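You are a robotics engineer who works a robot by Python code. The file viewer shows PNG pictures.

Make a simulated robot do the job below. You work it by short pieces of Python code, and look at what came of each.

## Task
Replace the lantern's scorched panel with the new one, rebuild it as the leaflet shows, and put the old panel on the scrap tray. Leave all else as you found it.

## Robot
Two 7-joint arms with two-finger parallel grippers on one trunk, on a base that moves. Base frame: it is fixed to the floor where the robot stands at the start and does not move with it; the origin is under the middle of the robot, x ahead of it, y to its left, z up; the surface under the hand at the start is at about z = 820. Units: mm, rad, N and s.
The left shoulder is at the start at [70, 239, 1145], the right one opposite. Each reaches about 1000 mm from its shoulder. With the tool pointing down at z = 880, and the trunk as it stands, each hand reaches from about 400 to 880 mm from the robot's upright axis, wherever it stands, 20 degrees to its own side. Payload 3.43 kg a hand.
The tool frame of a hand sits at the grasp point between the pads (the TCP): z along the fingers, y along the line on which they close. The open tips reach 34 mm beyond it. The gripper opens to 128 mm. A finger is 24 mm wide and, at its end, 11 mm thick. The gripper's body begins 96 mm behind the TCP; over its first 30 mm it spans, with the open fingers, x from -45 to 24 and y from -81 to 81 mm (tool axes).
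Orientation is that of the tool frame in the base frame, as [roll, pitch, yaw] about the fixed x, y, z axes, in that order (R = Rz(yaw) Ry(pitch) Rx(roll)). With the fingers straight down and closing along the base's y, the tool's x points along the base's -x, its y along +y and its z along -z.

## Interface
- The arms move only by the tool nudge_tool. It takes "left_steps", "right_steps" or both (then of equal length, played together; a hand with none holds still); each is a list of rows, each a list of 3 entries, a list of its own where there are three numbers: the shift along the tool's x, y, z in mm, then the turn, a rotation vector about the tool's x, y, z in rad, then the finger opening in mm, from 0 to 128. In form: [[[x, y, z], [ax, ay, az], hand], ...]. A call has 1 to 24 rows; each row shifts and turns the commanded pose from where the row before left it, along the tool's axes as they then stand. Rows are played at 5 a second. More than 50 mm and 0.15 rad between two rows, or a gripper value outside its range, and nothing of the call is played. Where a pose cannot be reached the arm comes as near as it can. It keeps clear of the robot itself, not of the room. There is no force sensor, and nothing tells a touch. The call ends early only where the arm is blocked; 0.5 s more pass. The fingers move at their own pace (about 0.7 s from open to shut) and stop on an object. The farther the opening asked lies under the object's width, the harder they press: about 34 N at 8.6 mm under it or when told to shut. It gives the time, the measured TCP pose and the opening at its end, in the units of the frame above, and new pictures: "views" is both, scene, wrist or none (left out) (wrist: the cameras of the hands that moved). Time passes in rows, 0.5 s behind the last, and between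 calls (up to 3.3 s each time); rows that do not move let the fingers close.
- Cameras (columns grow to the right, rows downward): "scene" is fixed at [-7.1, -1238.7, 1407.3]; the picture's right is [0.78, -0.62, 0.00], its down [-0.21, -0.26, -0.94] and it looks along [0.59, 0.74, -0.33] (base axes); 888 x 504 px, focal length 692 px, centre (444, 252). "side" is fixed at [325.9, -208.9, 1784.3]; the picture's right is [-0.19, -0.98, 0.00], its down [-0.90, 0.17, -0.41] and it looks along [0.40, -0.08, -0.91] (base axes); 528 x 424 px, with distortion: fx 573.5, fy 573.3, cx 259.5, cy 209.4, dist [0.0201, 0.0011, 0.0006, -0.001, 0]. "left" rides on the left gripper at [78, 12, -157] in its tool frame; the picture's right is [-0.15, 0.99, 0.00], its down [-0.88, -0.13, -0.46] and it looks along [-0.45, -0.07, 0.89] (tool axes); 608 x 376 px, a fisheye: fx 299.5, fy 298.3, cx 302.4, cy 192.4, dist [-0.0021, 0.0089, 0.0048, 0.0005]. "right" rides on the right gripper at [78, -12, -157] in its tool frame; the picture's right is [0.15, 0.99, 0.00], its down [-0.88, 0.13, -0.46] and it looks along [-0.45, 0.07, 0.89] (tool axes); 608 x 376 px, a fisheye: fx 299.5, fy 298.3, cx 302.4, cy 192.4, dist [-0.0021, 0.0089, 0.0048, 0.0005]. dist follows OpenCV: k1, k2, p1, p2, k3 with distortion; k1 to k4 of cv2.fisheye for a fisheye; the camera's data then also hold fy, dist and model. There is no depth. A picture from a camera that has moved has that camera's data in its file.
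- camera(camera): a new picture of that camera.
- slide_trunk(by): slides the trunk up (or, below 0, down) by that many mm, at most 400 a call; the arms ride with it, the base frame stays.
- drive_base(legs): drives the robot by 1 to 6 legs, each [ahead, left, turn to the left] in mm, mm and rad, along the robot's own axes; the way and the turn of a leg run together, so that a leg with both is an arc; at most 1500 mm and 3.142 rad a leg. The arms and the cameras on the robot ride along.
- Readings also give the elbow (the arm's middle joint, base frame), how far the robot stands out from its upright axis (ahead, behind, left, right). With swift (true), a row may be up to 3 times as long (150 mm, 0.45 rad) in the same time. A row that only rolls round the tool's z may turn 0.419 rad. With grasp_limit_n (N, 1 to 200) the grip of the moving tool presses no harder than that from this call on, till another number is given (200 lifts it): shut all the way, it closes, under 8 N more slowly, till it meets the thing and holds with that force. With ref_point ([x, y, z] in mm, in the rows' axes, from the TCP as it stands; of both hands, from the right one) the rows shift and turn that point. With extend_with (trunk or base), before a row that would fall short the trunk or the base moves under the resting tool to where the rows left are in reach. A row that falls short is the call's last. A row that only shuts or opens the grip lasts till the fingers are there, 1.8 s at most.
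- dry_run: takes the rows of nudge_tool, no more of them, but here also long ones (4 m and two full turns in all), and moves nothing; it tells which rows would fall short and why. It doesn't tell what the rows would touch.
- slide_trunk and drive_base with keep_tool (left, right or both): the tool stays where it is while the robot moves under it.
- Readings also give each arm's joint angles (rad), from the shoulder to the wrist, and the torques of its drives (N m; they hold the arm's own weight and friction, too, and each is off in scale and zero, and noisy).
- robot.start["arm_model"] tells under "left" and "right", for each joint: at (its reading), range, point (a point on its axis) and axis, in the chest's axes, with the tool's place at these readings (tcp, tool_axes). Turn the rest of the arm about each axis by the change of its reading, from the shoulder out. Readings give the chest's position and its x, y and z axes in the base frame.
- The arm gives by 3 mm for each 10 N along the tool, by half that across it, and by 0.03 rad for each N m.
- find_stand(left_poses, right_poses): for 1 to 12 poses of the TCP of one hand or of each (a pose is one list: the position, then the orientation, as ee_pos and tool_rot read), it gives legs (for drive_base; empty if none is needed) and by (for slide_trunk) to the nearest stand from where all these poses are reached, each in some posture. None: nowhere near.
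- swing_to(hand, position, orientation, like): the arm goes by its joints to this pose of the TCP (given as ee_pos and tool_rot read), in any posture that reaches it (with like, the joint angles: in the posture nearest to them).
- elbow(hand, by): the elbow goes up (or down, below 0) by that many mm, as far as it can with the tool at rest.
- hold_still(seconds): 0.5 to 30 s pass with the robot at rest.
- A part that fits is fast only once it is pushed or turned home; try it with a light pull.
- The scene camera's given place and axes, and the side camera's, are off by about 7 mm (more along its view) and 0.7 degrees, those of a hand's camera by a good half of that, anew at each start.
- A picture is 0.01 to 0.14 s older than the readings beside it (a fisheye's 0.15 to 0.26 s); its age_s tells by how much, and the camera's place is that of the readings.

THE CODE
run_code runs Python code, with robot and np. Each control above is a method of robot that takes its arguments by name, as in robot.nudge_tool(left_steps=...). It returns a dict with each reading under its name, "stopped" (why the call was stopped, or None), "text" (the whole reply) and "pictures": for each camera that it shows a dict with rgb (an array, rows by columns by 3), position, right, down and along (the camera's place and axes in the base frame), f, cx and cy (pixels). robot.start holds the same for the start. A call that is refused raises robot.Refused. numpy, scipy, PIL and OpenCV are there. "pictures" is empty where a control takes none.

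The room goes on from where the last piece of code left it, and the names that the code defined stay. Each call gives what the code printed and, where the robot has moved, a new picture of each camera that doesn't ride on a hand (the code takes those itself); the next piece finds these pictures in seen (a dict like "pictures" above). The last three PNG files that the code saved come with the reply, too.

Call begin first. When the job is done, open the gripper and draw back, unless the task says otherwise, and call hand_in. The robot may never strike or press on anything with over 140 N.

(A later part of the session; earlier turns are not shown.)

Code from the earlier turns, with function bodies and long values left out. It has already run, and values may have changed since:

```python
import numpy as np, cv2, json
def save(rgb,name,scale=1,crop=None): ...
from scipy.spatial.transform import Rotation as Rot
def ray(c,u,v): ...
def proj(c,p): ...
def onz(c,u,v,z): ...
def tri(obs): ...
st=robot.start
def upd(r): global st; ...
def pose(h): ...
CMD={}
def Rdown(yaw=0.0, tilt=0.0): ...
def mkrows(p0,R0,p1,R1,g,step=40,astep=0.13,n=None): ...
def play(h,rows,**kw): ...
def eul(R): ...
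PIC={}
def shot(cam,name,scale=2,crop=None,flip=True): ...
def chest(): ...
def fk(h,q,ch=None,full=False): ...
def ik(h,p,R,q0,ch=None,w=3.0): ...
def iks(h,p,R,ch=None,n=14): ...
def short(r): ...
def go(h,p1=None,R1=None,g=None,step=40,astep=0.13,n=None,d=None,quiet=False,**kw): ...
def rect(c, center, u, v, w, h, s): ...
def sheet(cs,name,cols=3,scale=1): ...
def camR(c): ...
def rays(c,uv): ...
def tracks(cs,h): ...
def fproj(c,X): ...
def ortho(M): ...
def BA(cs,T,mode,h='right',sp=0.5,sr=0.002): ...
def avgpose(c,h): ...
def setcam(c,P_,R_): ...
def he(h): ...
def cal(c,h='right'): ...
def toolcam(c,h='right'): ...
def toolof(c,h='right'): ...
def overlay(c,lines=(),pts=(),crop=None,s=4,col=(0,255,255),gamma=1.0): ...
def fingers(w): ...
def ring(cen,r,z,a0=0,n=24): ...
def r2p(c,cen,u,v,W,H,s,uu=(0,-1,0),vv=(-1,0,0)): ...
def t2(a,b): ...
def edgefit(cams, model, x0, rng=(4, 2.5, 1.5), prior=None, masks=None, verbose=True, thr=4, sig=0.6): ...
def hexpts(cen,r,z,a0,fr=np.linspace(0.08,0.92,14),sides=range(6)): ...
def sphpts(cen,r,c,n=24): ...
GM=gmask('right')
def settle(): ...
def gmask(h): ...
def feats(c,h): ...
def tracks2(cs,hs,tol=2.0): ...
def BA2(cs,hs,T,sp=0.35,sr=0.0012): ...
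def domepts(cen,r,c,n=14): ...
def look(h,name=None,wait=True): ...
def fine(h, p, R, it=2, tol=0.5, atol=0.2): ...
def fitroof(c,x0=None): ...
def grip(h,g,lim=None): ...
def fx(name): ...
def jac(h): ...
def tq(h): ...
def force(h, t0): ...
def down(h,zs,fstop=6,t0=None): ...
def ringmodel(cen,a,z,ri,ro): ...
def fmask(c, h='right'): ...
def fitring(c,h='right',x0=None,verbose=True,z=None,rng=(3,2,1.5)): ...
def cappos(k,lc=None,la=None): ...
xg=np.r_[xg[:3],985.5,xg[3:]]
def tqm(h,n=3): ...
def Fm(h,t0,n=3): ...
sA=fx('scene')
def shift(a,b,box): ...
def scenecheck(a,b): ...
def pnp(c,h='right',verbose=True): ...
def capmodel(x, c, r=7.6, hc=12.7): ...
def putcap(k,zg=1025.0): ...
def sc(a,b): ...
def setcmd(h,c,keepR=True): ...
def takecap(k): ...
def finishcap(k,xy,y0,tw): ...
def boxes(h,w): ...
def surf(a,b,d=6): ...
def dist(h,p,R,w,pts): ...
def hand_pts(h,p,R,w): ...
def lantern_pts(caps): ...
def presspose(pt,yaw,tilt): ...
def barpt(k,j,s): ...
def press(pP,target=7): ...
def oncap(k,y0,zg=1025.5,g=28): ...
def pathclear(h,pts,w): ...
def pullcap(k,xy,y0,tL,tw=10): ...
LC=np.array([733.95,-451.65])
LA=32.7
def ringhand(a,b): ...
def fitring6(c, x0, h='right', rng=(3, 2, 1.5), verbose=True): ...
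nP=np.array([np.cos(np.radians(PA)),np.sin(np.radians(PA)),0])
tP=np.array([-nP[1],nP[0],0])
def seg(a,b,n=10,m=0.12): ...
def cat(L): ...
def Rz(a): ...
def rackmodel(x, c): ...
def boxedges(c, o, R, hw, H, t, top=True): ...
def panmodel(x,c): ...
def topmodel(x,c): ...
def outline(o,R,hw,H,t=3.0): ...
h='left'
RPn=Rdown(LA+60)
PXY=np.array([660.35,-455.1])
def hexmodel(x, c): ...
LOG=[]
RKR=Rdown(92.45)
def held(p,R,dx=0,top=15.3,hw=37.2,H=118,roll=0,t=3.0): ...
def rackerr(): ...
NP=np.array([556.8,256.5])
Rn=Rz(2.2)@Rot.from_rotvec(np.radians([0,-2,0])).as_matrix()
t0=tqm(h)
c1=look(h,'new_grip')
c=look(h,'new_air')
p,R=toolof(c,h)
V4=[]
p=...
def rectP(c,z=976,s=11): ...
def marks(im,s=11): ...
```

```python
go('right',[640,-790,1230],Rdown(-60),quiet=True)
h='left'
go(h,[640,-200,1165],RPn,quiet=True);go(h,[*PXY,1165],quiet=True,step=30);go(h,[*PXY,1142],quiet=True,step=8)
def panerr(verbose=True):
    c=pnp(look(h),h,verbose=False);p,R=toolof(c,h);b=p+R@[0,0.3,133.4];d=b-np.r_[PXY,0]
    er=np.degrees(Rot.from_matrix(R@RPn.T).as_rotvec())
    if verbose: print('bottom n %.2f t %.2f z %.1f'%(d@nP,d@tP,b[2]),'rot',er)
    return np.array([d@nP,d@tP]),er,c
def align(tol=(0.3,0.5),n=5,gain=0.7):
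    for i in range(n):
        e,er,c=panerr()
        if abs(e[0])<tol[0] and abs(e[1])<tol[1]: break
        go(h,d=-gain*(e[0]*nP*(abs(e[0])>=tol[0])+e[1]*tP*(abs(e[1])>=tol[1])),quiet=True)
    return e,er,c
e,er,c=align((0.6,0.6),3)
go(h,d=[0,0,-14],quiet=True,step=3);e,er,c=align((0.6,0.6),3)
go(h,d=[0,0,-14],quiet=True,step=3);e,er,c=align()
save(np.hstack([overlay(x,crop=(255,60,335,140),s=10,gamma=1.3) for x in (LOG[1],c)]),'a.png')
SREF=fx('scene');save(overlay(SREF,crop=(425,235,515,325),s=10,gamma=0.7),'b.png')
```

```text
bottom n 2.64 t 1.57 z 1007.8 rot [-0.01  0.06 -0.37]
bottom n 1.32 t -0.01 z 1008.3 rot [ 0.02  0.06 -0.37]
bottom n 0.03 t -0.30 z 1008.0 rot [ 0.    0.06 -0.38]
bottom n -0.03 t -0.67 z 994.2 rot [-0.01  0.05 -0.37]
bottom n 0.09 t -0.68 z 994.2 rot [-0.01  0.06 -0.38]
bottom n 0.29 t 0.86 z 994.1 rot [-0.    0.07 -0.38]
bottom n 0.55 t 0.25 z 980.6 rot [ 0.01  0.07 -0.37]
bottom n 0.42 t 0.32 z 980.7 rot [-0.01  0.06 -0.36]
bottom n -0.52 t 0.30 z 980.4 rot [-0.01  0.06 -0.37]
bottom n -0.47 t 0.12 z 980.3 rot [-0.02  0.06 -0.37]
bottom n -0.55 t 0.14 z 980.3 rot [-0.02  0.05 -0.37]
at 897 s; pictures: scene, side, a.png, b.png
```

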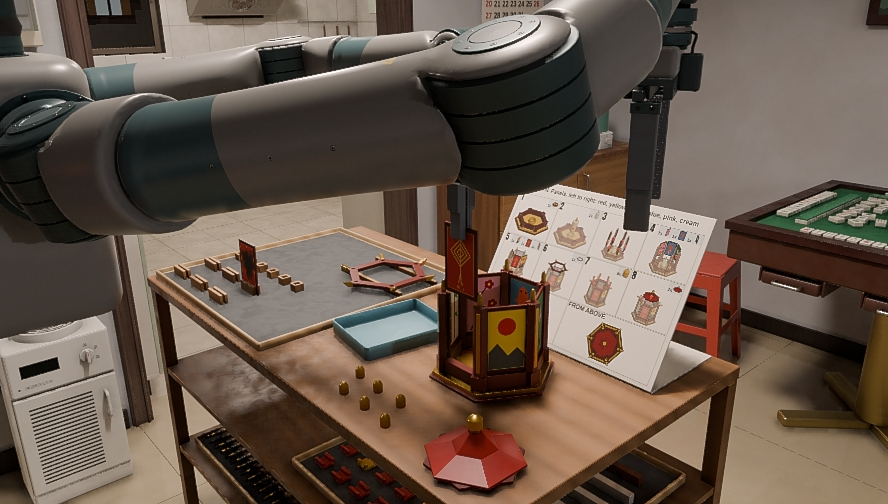

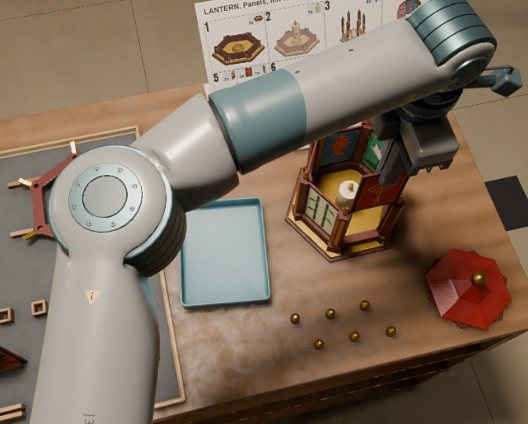

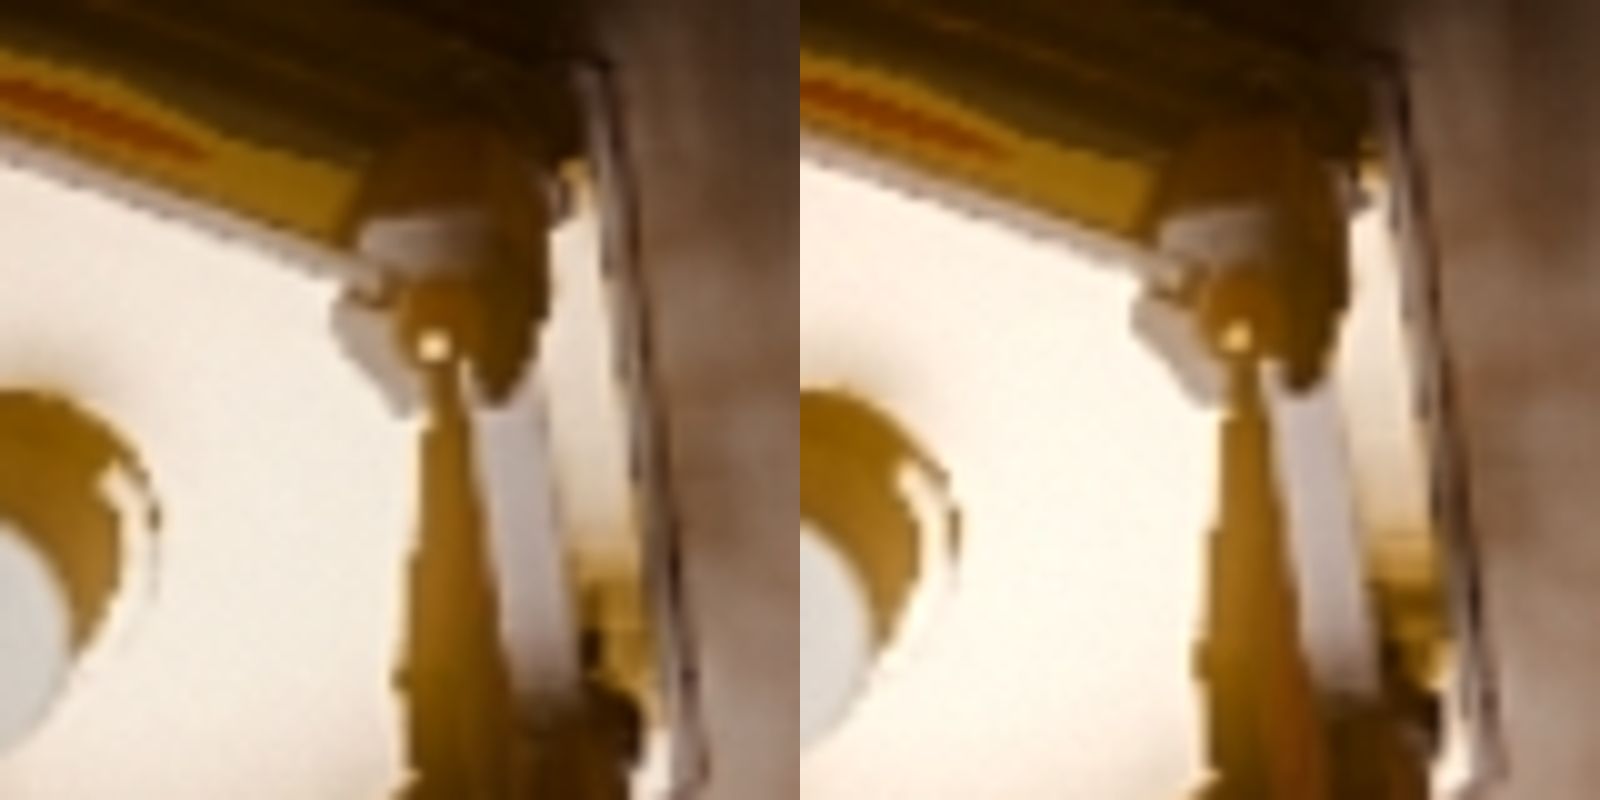

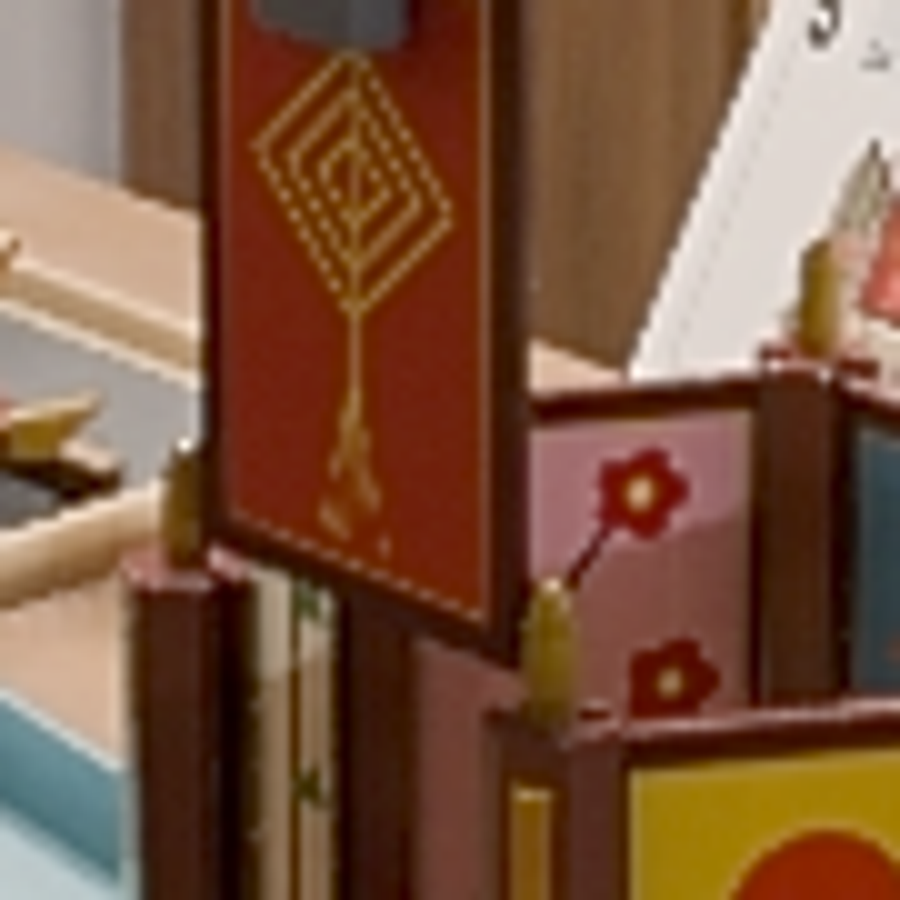

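```python
p,R=CMD[h];go(h,p+[0,0,-2],Rz(0.35)@R,quiet=True,n=2)
e,er,c=align((0.35,0.6),3,0.6)
t0=tqm(h)
for i in range(5):
    go(h,d=[0,0,-1.6],quiet=True,n=2);F=Fm(h,t0,2);print(F,end=' ');e,er,c=panerr()
    if F[2]<-3: break
save(overlay(fx('scene'),crop=(425,235,515,325),s=10,gamma=0.7),'b.png')
```

```text
bottom n 1.21 t 0.29 z 978.3 rot [0.06 0.13 0.14]
bottom n 0.01 t 0.18 z 978.2 rot [0.06 0.14 0.15]
[0.2 0.7 0. ] bottom n 0.21 t 0.26 z 977.0 rot [0.07 0.13 0.16]
[ 0.3 -0.5 -0.2] bottom n -0.24 t 0.26 z 975.6 rot [0.06 0.15 0.15]
[-0.6  0.4  0.7] bottom n 0.25 t 0.27 z 973.7 rot [0.06 0.15 0.14]
[0.5 0.5 0.1] bottom n -0.33 t -0.52 z 972.3 rot [0.06 0.14 0.14]
[-0.5  0.6  0.2] bottom n -0.44 t -0.06 z 970.2 rot [0.07 0.13 0.14]
at 912 s; pictures: scene, side, b.png
```

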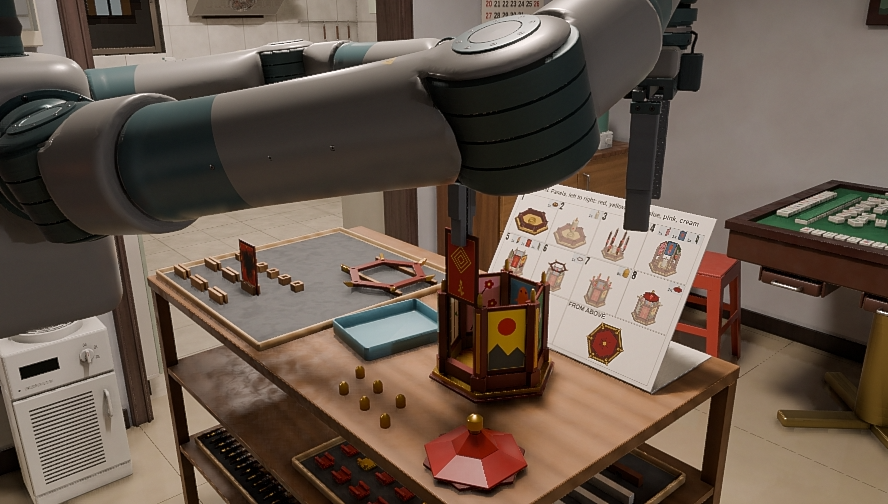

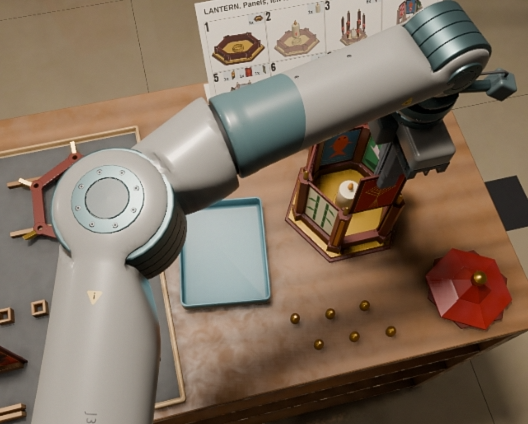

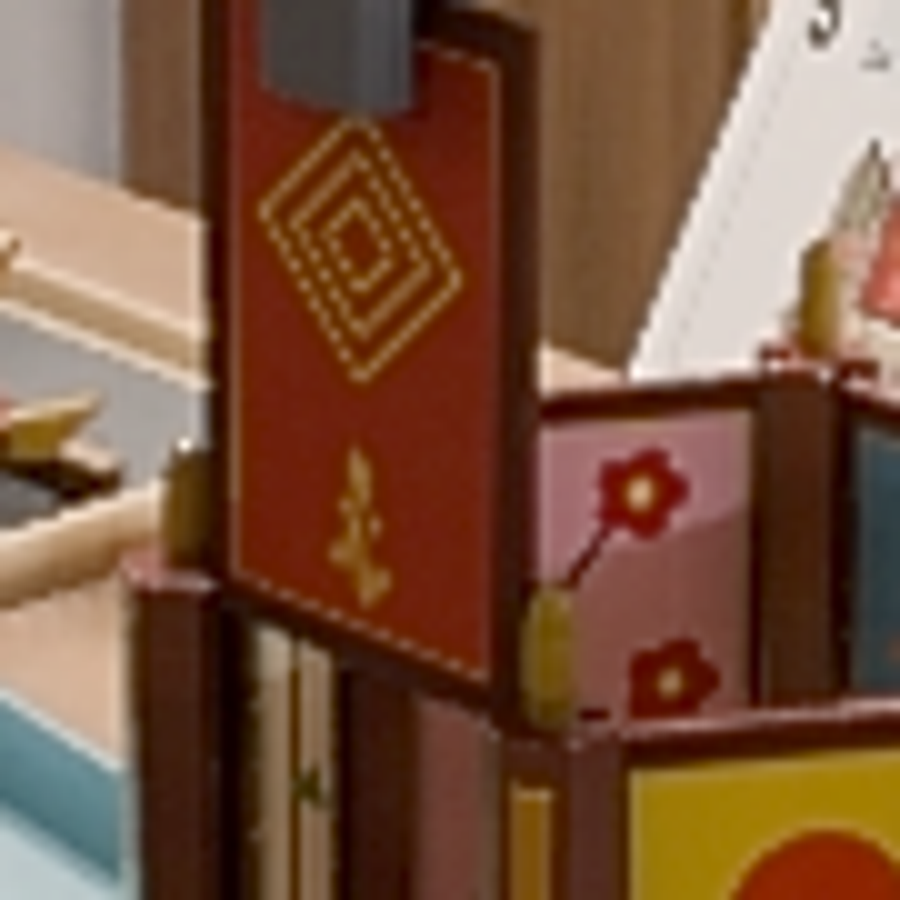

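```python
zs=[1097,1088,1076,1062,1048,1034,1020,1008,999,994]
for z in zs:
    p=CMD[h][0].copy();p[2]=z
    p=p-0.5*(e[0]*nP*(abs(e[0])>0.5)+e[1]*tP*(abs(e[1])>0.6))
    go(h,p,quiet=True,step=3);F=Fm(h,t0,2);print(z,F,end=' ');e,er,c=panerr()
    if F[2]<-4.5: break
save(overlay(fx('scene'),crop=(415,245,575,410),s=6,gamma=0.7),'b.png')
```

```text
1097 [0.1 0.1 0.3] bottom n 0.14 t 0.16 z 964.0 rot [0.08 0.13 0.16]
1088 [-0.8 -0.2  1.3] bottom n -0.40 t -0.26 z 954.7 rot [0.06 0.13 0.12]
1076 [-0.3 -0.8  0.6] bottom n 0.31 t -0.22 z 942.7 rot [0.06 0.14 0.13]
1062 [-0.6 -0.5  0.6] bottom n 0.07 t 0.15 z 929.2 rot [0.05 0.17 0.14]
1048 [-1.7  0.   0.9] bottom n -0.06 t -0.04 z 914.9 rot [0.05 0.16 0.14]
1034 [-1.3 -0.5  0.4] bottom n -0.12 t -0.23 z 900.7 rot [0.05 0.14 0.16]
1020 [-1.4 -0.5  0.4] bottom n -0.38 t -0.03 z 886.4 rot [0.06 0.17 0.16]
1008 [-1.  -2.   0.7] bottom n -0.04 t -0.14 z 875.0 rot [0.04 0.17 0.15]
999 [-2.  -0.9  0.7] bottom n 0.02 t 0.05 z 865.1 rot [0.06 0.13 0.14]
994 [-2.  -1.4  0.6] bottom n -0.54 t -0.02 z 859.5 rot [0.09 0.11 0.18]
at 939 s; pictures: scene, side, b.png
```

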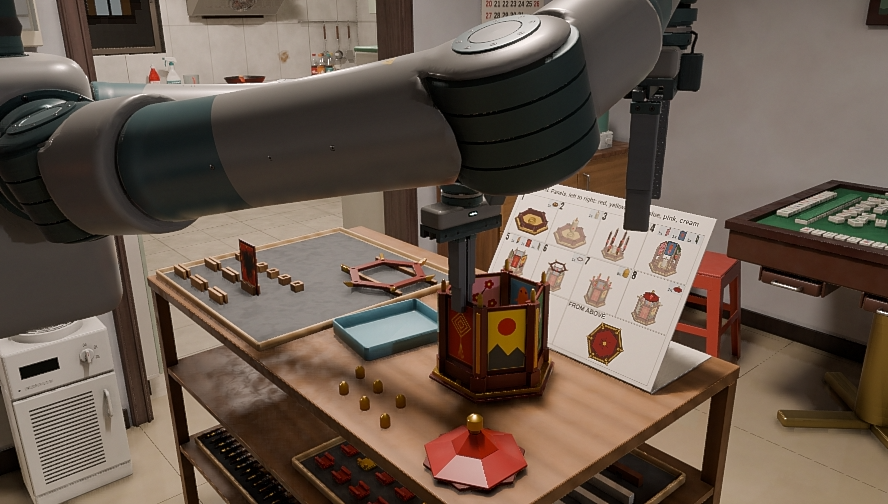

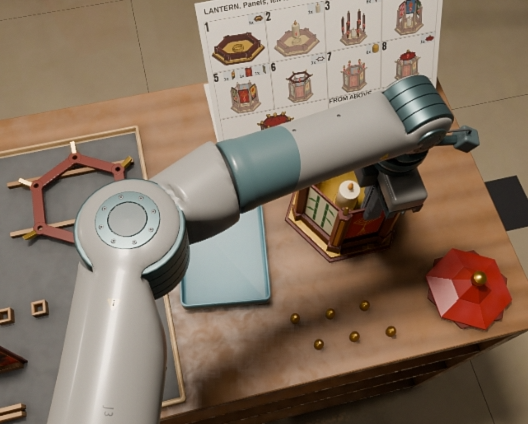

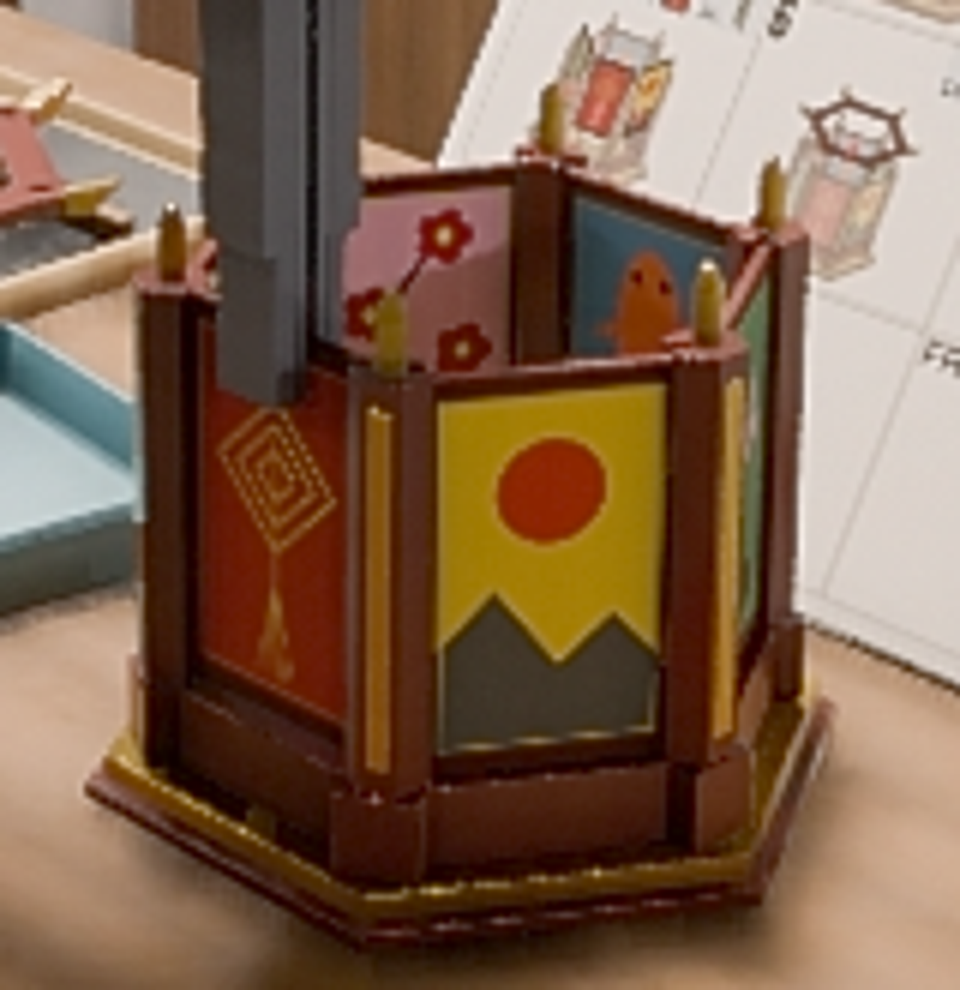

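```python
t0=tqm(h)
for z in(992.3,991,989.7,988.4,987):
    p=CMD[h][0].copy();p[2]=z;go(h,p,quiet=True,step=1.5);F=Fm(h,t0,2);print(z,F,end=' ');e,er,c=panerr()
    if F[2]<-5: break
p=CMD[h][0].copy();p[2]=990.5;go(h,p,quiet=True,step=1.5)
grip(h,24)
go(h,d=[0,0,50],quiet=True,step=10)
go(h,[640,-330,1150],quiet=True,step=30);go(h,[540,120,1180],Rdown(70),quiet=True)
s=fx('scene');save(np.hstack([overlay(x,crop=(415,245,575,410),s=5,gamma=0.7) for x in(sA,s)]),'b.png')
```

```text
992.3 [ 0.9  0.4 -0.3] bottom n -0.58 t 0.48 z 858.6 rot [0.06 0.22 0.13]
991 [-0.4 -0.  -0. ] bottom n -0.36 t 0.66 z 857.2 rot [0.07 0.16 0.21]
989.7 [-0.4  0.5 -2.4] bottom n -0.26 t 0.53 z 856.9 rot [-0.02  0.15  0.18]
988.4 [-1.   1.6 -4.9] bottom n -0.20 t 0.20 z 856.9 rot [-0.05  0.13  0.11]
987 [-0.3  1.4 -9.3] bottom n -0.41 t 0.15 z 856.8 rot [-0.05  0.12  0.13]
grip left 24.6 [ 660.9 -456.4  991.1]
at 959 s; pictures: scene, side, b.png
```

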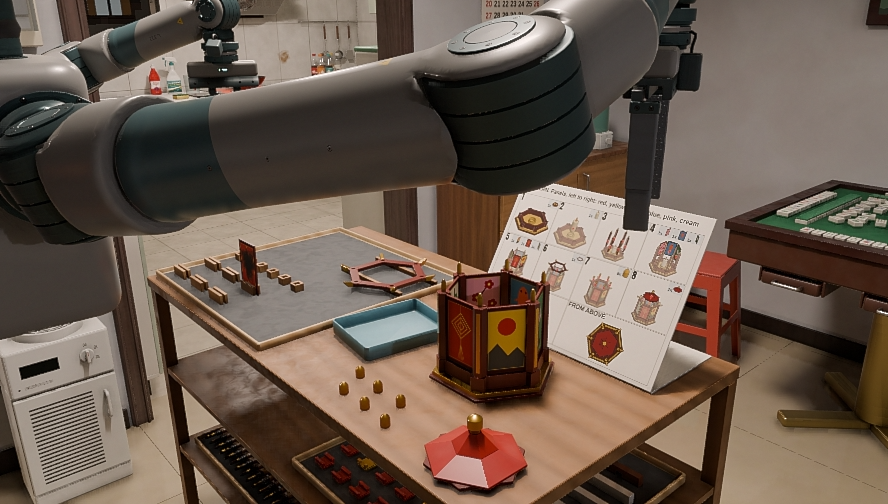

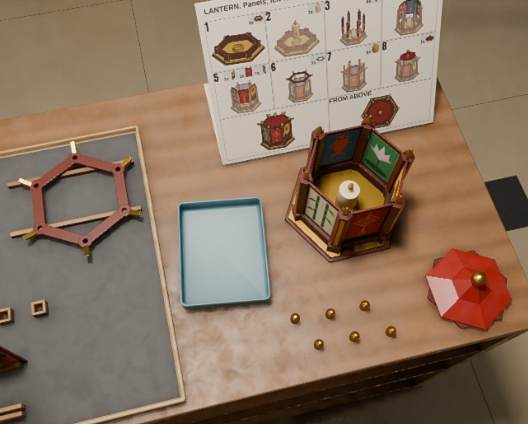

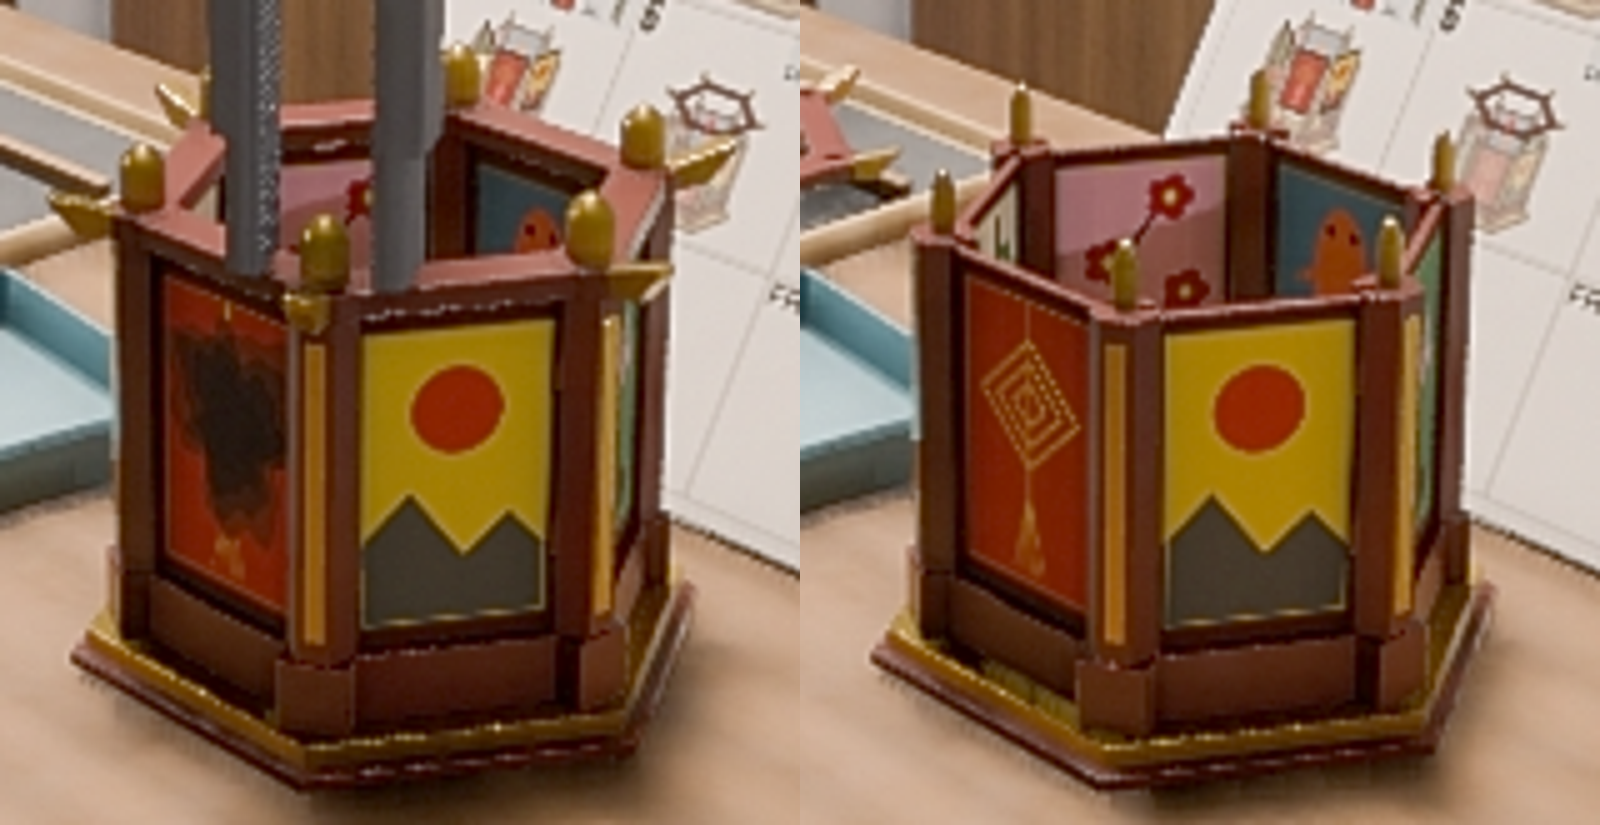

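```python
h='right';V5=[]
go(h,[720,-520,1110],Rdown(-60),quiet=True)
for y in(-120,-60,0):
    a=np.radians(y);go(h,[LC[0]+10*np.cos(a),LC[1]+10*np.sin(a),1062],Rdown(y),g=128,quiet=True);V5.append(pnp(look(h)))
def pegsheet(cs,z=976,s=12,lc=None):
    rows=[]
    for c in cs:
        row=[]
        for k in range(6):
            im=rect(c,[*cappos(k),z],[0,-1,0],[-1,0,0],24,24,s).copy();cv2.circle(im,(12*s,12*s),4*s,(0,255,255),1)
            q=onz(c,*proj(c,[*cappos(k),999.5]),z)-[*cappos(k),z];cv2.drawMarker(im,(int(12*s-q[1]*s),int(12*s-q[0]*s)),(0,255,0),cv2.MARKER_CROSS,12)
            row.append(im)
        rows.append(np.hstack(row))
    return np.vstack(rows)
save(pegsheet(V5),'a.png')
for c in V5: edgefit([c],hexmodel,[*LC,LA],rng=(1.5,1,1),masks=GM)
go(h,[700,-400,1130],Rdown(2.4),g=92,quiet=True)
r=upd(robot.drive_base(legs=[[1,350,0.002]]));print(st['robot x, y, heading'],r['stopped']);CMD['right']=pose('right');CMD['left']=pose('left')
RL=np.array([831.3,14.0])
go(h,[*RL,960],Rdown(2.6),quiet=True)
go(h,[*RL,905],quiet=True,step=15)
c=fine(h,[*RL,900],Rdown(2.6),it=1,tol=0.7)
x=fitring(c,x0=[*RL,2.6],z=845.3)
save(overlay(c,[ring(x[:2],r_,845.3,x[2],6) for r_ in xg[4:]],s=2),'b.png')
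```

```text
pnp n 194 med 0.3 corr [-0.29 -0.1  -0.02 -0.97 -0.01 -0.43] sd [0.16 0.19 0.22] tool [ 729.83 -460.07 1062.6 ]
pnp n 179 med 0.23 corr [ 0.25  0.15 -0.1   0.46 -0.31  0.63] sd [0.22 0.21 0.22] tool [ 740.04 -460.22 1062.89]
pnp n 65 med 0.39 corr [ 0.03  0.01 -0.26  0.07 -0.34 -0.11] sd [0.24 0.18 0.32] tool [ 744.89 -450.76 1063.1 ]
fit [ 733.64 -451.25   32.51] n 50 med 0.3 sd [0.14 0.2  0.39]
fit [ 732.85 -451.38   32.75] n 52 med 0.11 sd [0.12 0.13 0.3 ]
fit [ 733.97 -452.09   33.06] n 61 med 0.3 sd [0.13 0.17 0.29]
[62.5, 72.4, 0.004] None
  fine right err [0.75 2.12 5.21] [ 0.    0.28 -0.02]
  fine right err [ 0.06 -0.43 -0.61] [ 0.06 -0.44  0.04]
fit [831.45  15.11   2.95] n 109 med 0.4 sd [0.13 0.15 0.4 ]
at 980 s; pictures: scene, side, a.png, b.png
```

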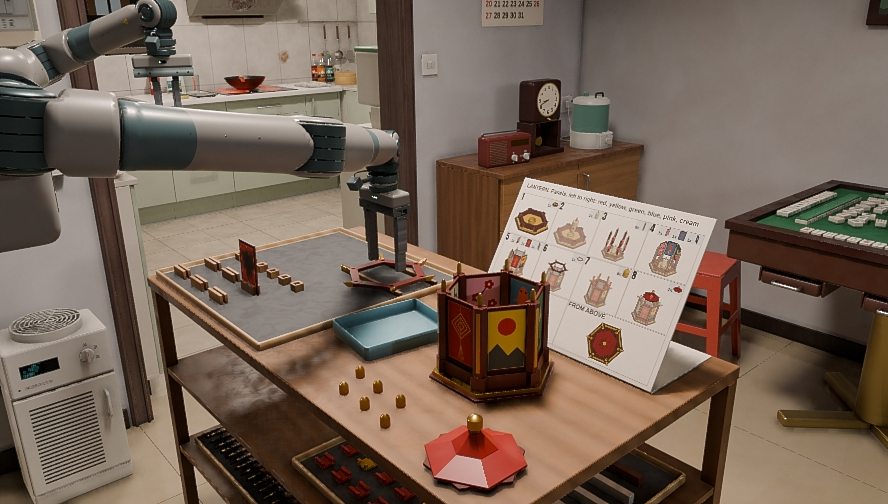

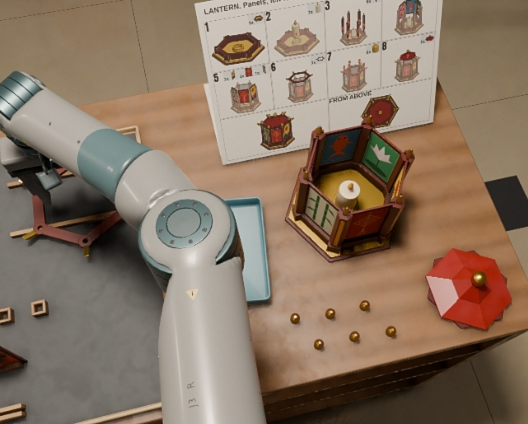

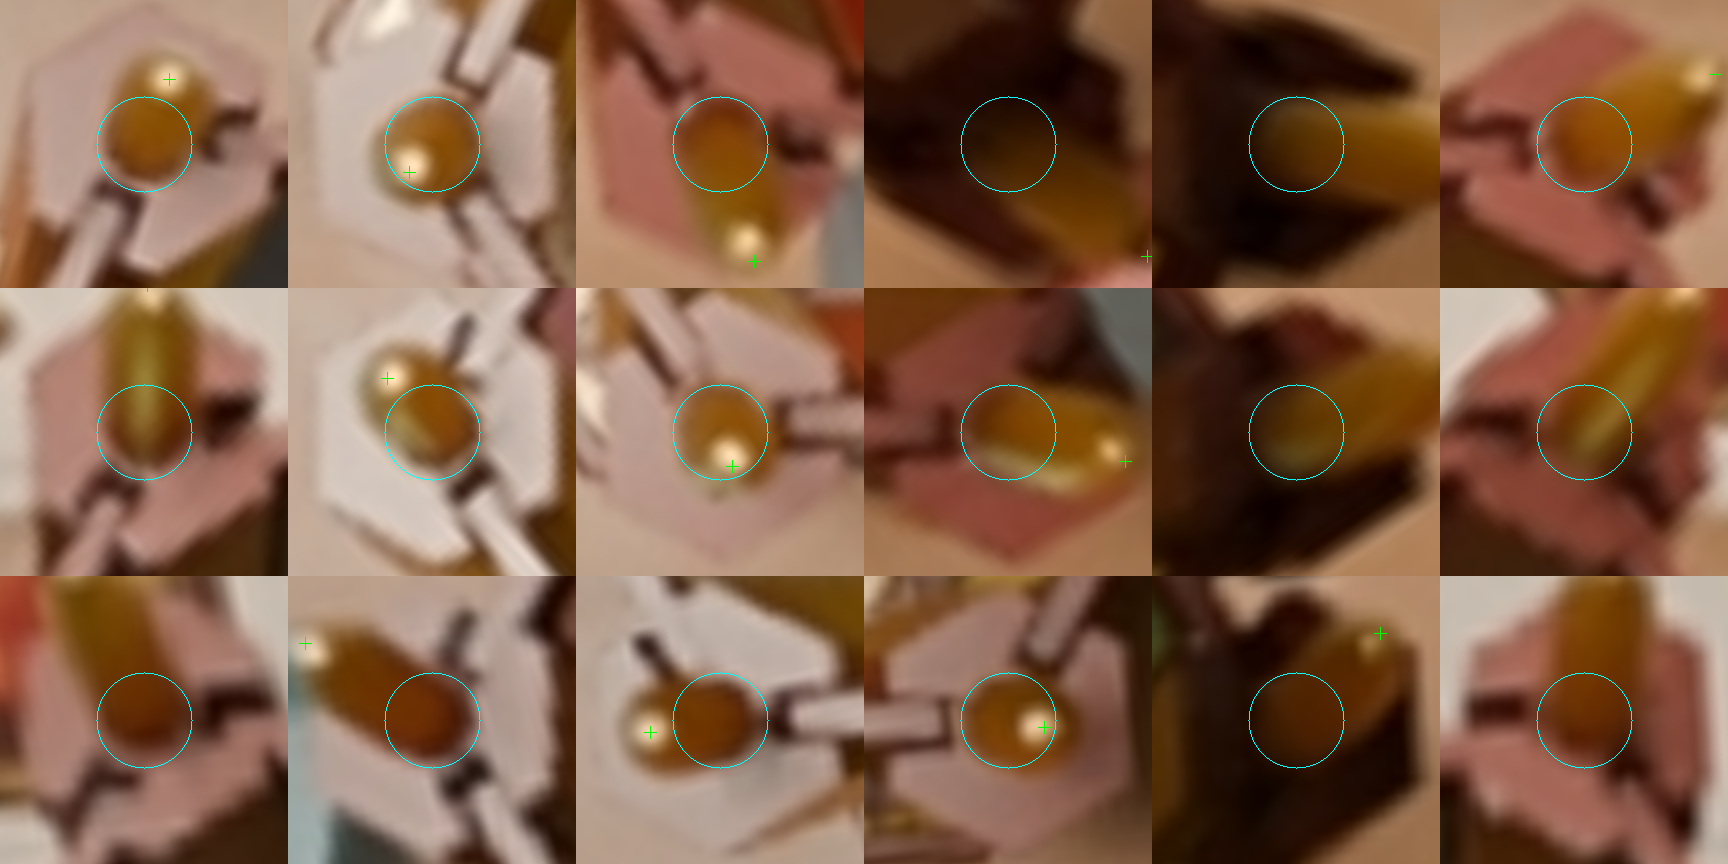

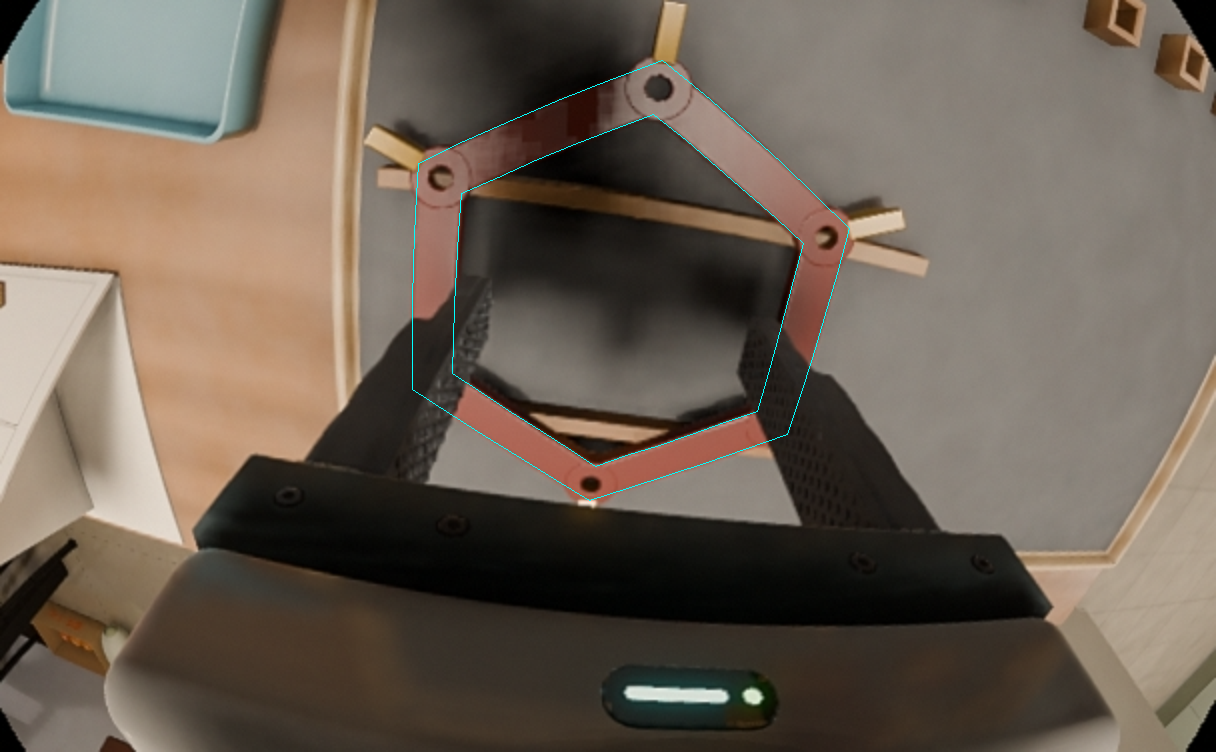

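```python
RL=np.array([831.3,14.5])
go(h,[*RL,865.8],quiet=True,step=7)
for g in(102,108,115): grip(h,g,25)
c1=look(h,'ring_grip2');p,R=toolof(c1);RG=(p,R);print(p,np.degrees(Rot.from_matrix(R@Rdown(2.6).T).as_rotvec()))
x=fitring(c1,x0=[*RL,2.6],z=845.3)
Hring=(R.T@(np.r_[x[:2],845.3]-p),R.T@Rz(x[2]));print('in hand',Hring[0])
go(h,d=[0,0,25],quiet=True,step=5)
go(h,[790,-20,1085],quiet=True,step=25)
go(h,[720,-100,1085],quiet=True,step=25)
c2=look(h);p,R=toolof(c2);o_=p+R@Hring[0]
fitring6(c2,[*o_,2.6,0,0]);print(o_)
cg=PIC['ring_grip']
print('vs first grip',[shift(PIC['ring_air'],c2,bx) for bx in((317,28,347,58),(193,82,217,108),(418,116,440,142))])
save(np.hstack([overlay(x,crop=(130,0,480,270),s=2.6) for x in(PIC['ring_air'],c2)]),'a.png')
```

```text
grip right 101.7 [831.   12.6 865.3]
grip right 106.6 [830.6  12.7 865.3]
grip right 108.5 [830.9  12.3 865.2]
[831.24  12.86 865.83] [-0.16 -0.19  0.19]
fit [831.6   12.77   3.49] n 68 med 0.41 sd [0.1  0.17 0.29]
in hand [-0.3  -0.05 20.53]
fit [ 719.7  -101.59 1064.32    2.09   -0.04    1.19] n 72 med 0.19 sd [0.1  0.15 0.26 0.26 0.36 0.34]
[ 719.28 -101.36 1063.39]
vs first grip [array([0.09, 1.37, 0.73]), None, array([0.03, 2.33, 0.98])]
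at 997 s; pictures: scene, side, a.png
```

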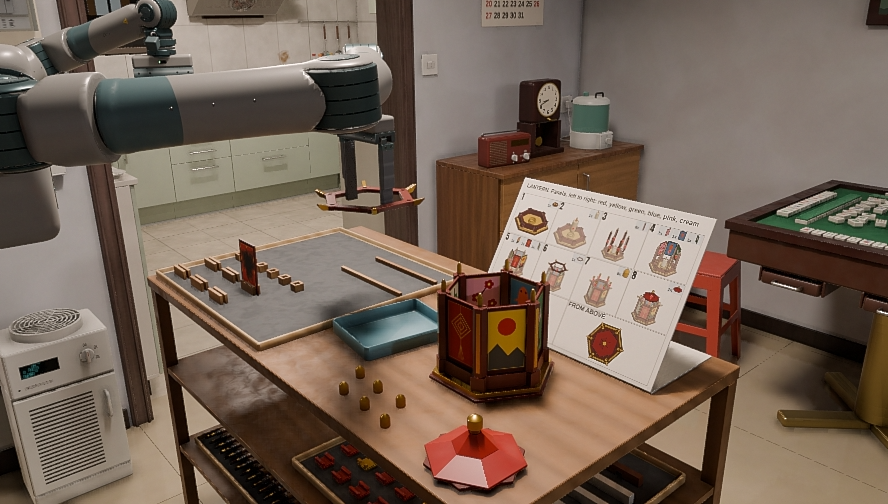

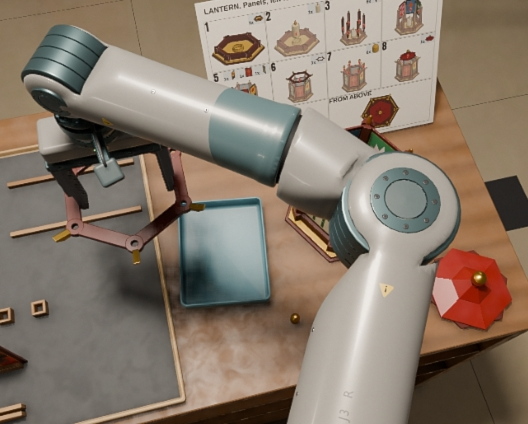

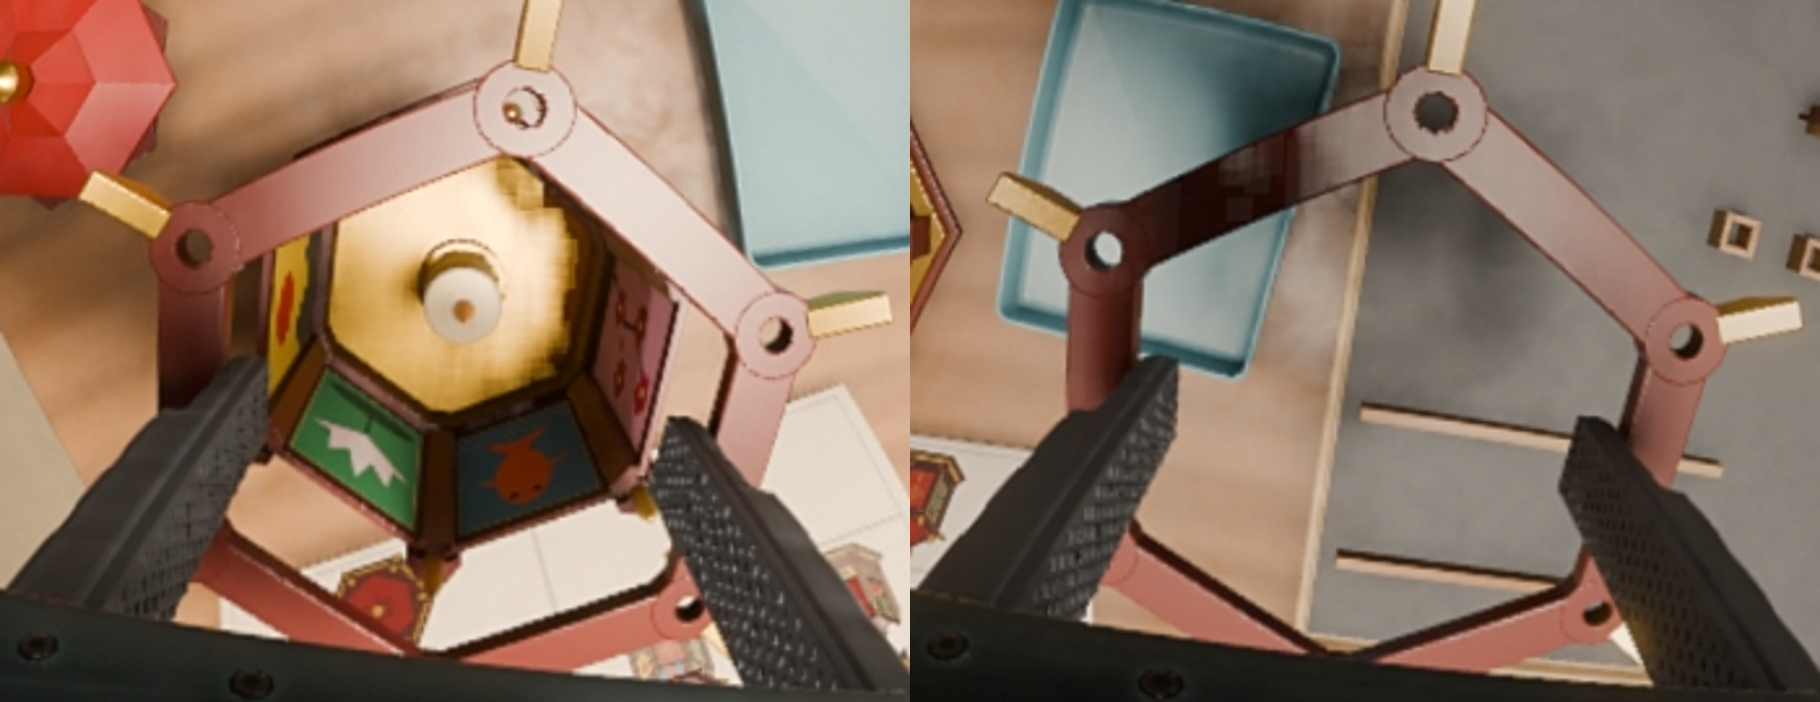

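```python
r=upd(robot.drive_base(legs=[[-3,-330,-0.004]]));print(st['robot x, y, heading'],r['stopped']);CMD['right']=pose('right');CMD['left']=pose('left')
RR=Rdown(LA-60);HR=np.array([-0.35,0,20.4])
go(h,[*LC,1085],RR,quiet=True,step=20)
go(h,[*LC,1045],quiet=True,step=10)
def ringerr():
    c=pnp(look(h),verbose=False);p,R=toolof(c);o_=p+R@HR;er=np.degrees(Rot.from_matrix(R@RR.T).as_rotvec())
    print('ring centre err',o_[:2]-LC,'top z',o_[2].round(1),'rot',er);return o_[:2]-LC,er,c
for i in range(4):
    e,er,c=ringerr()
    if np.abs(e).max()<0.7 and np.abs(er).max()<0.35: break
    p,R=CMD[h];go(h,p-0.7*np.r_[e,0],Rot.from_rotvec(-0.7*np.radians(er*(np.abs(er)>0.3))).as_matrix()@R,quiet=True)
go(h,d=[0,0,-13],quiet=True,step=4);e,er,c=ringerr()
save(overlay(c,pts=[[*cappos(k),999.5] for k in range(6)],crop=(130,0,480,270),s=4),'a.png')
save(overlay(fx('scene'),crop=(415,235,575,345),s=8,gamma=0.7),'b.png')
```

```text
[60.8, -262.4, -0.006] None
ring centre err [ 0.08 -2.07] top z 1024.1 rot [-0.07 -0.2   0.17]
ring centre err [ 0.38 -0.76] top z 1024.1 rot [-0.04 -0.23  0.18]
ring centre err [0.15 0.03] top z 1023.4 rot [ 0.01 -0.22  0.16]
ring centre err [0.59 0.31] top z 1011.9 rot [-0.06 -0.19  0.17]
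at 1012 s; pictures: scene, side, a.png, b.png
```

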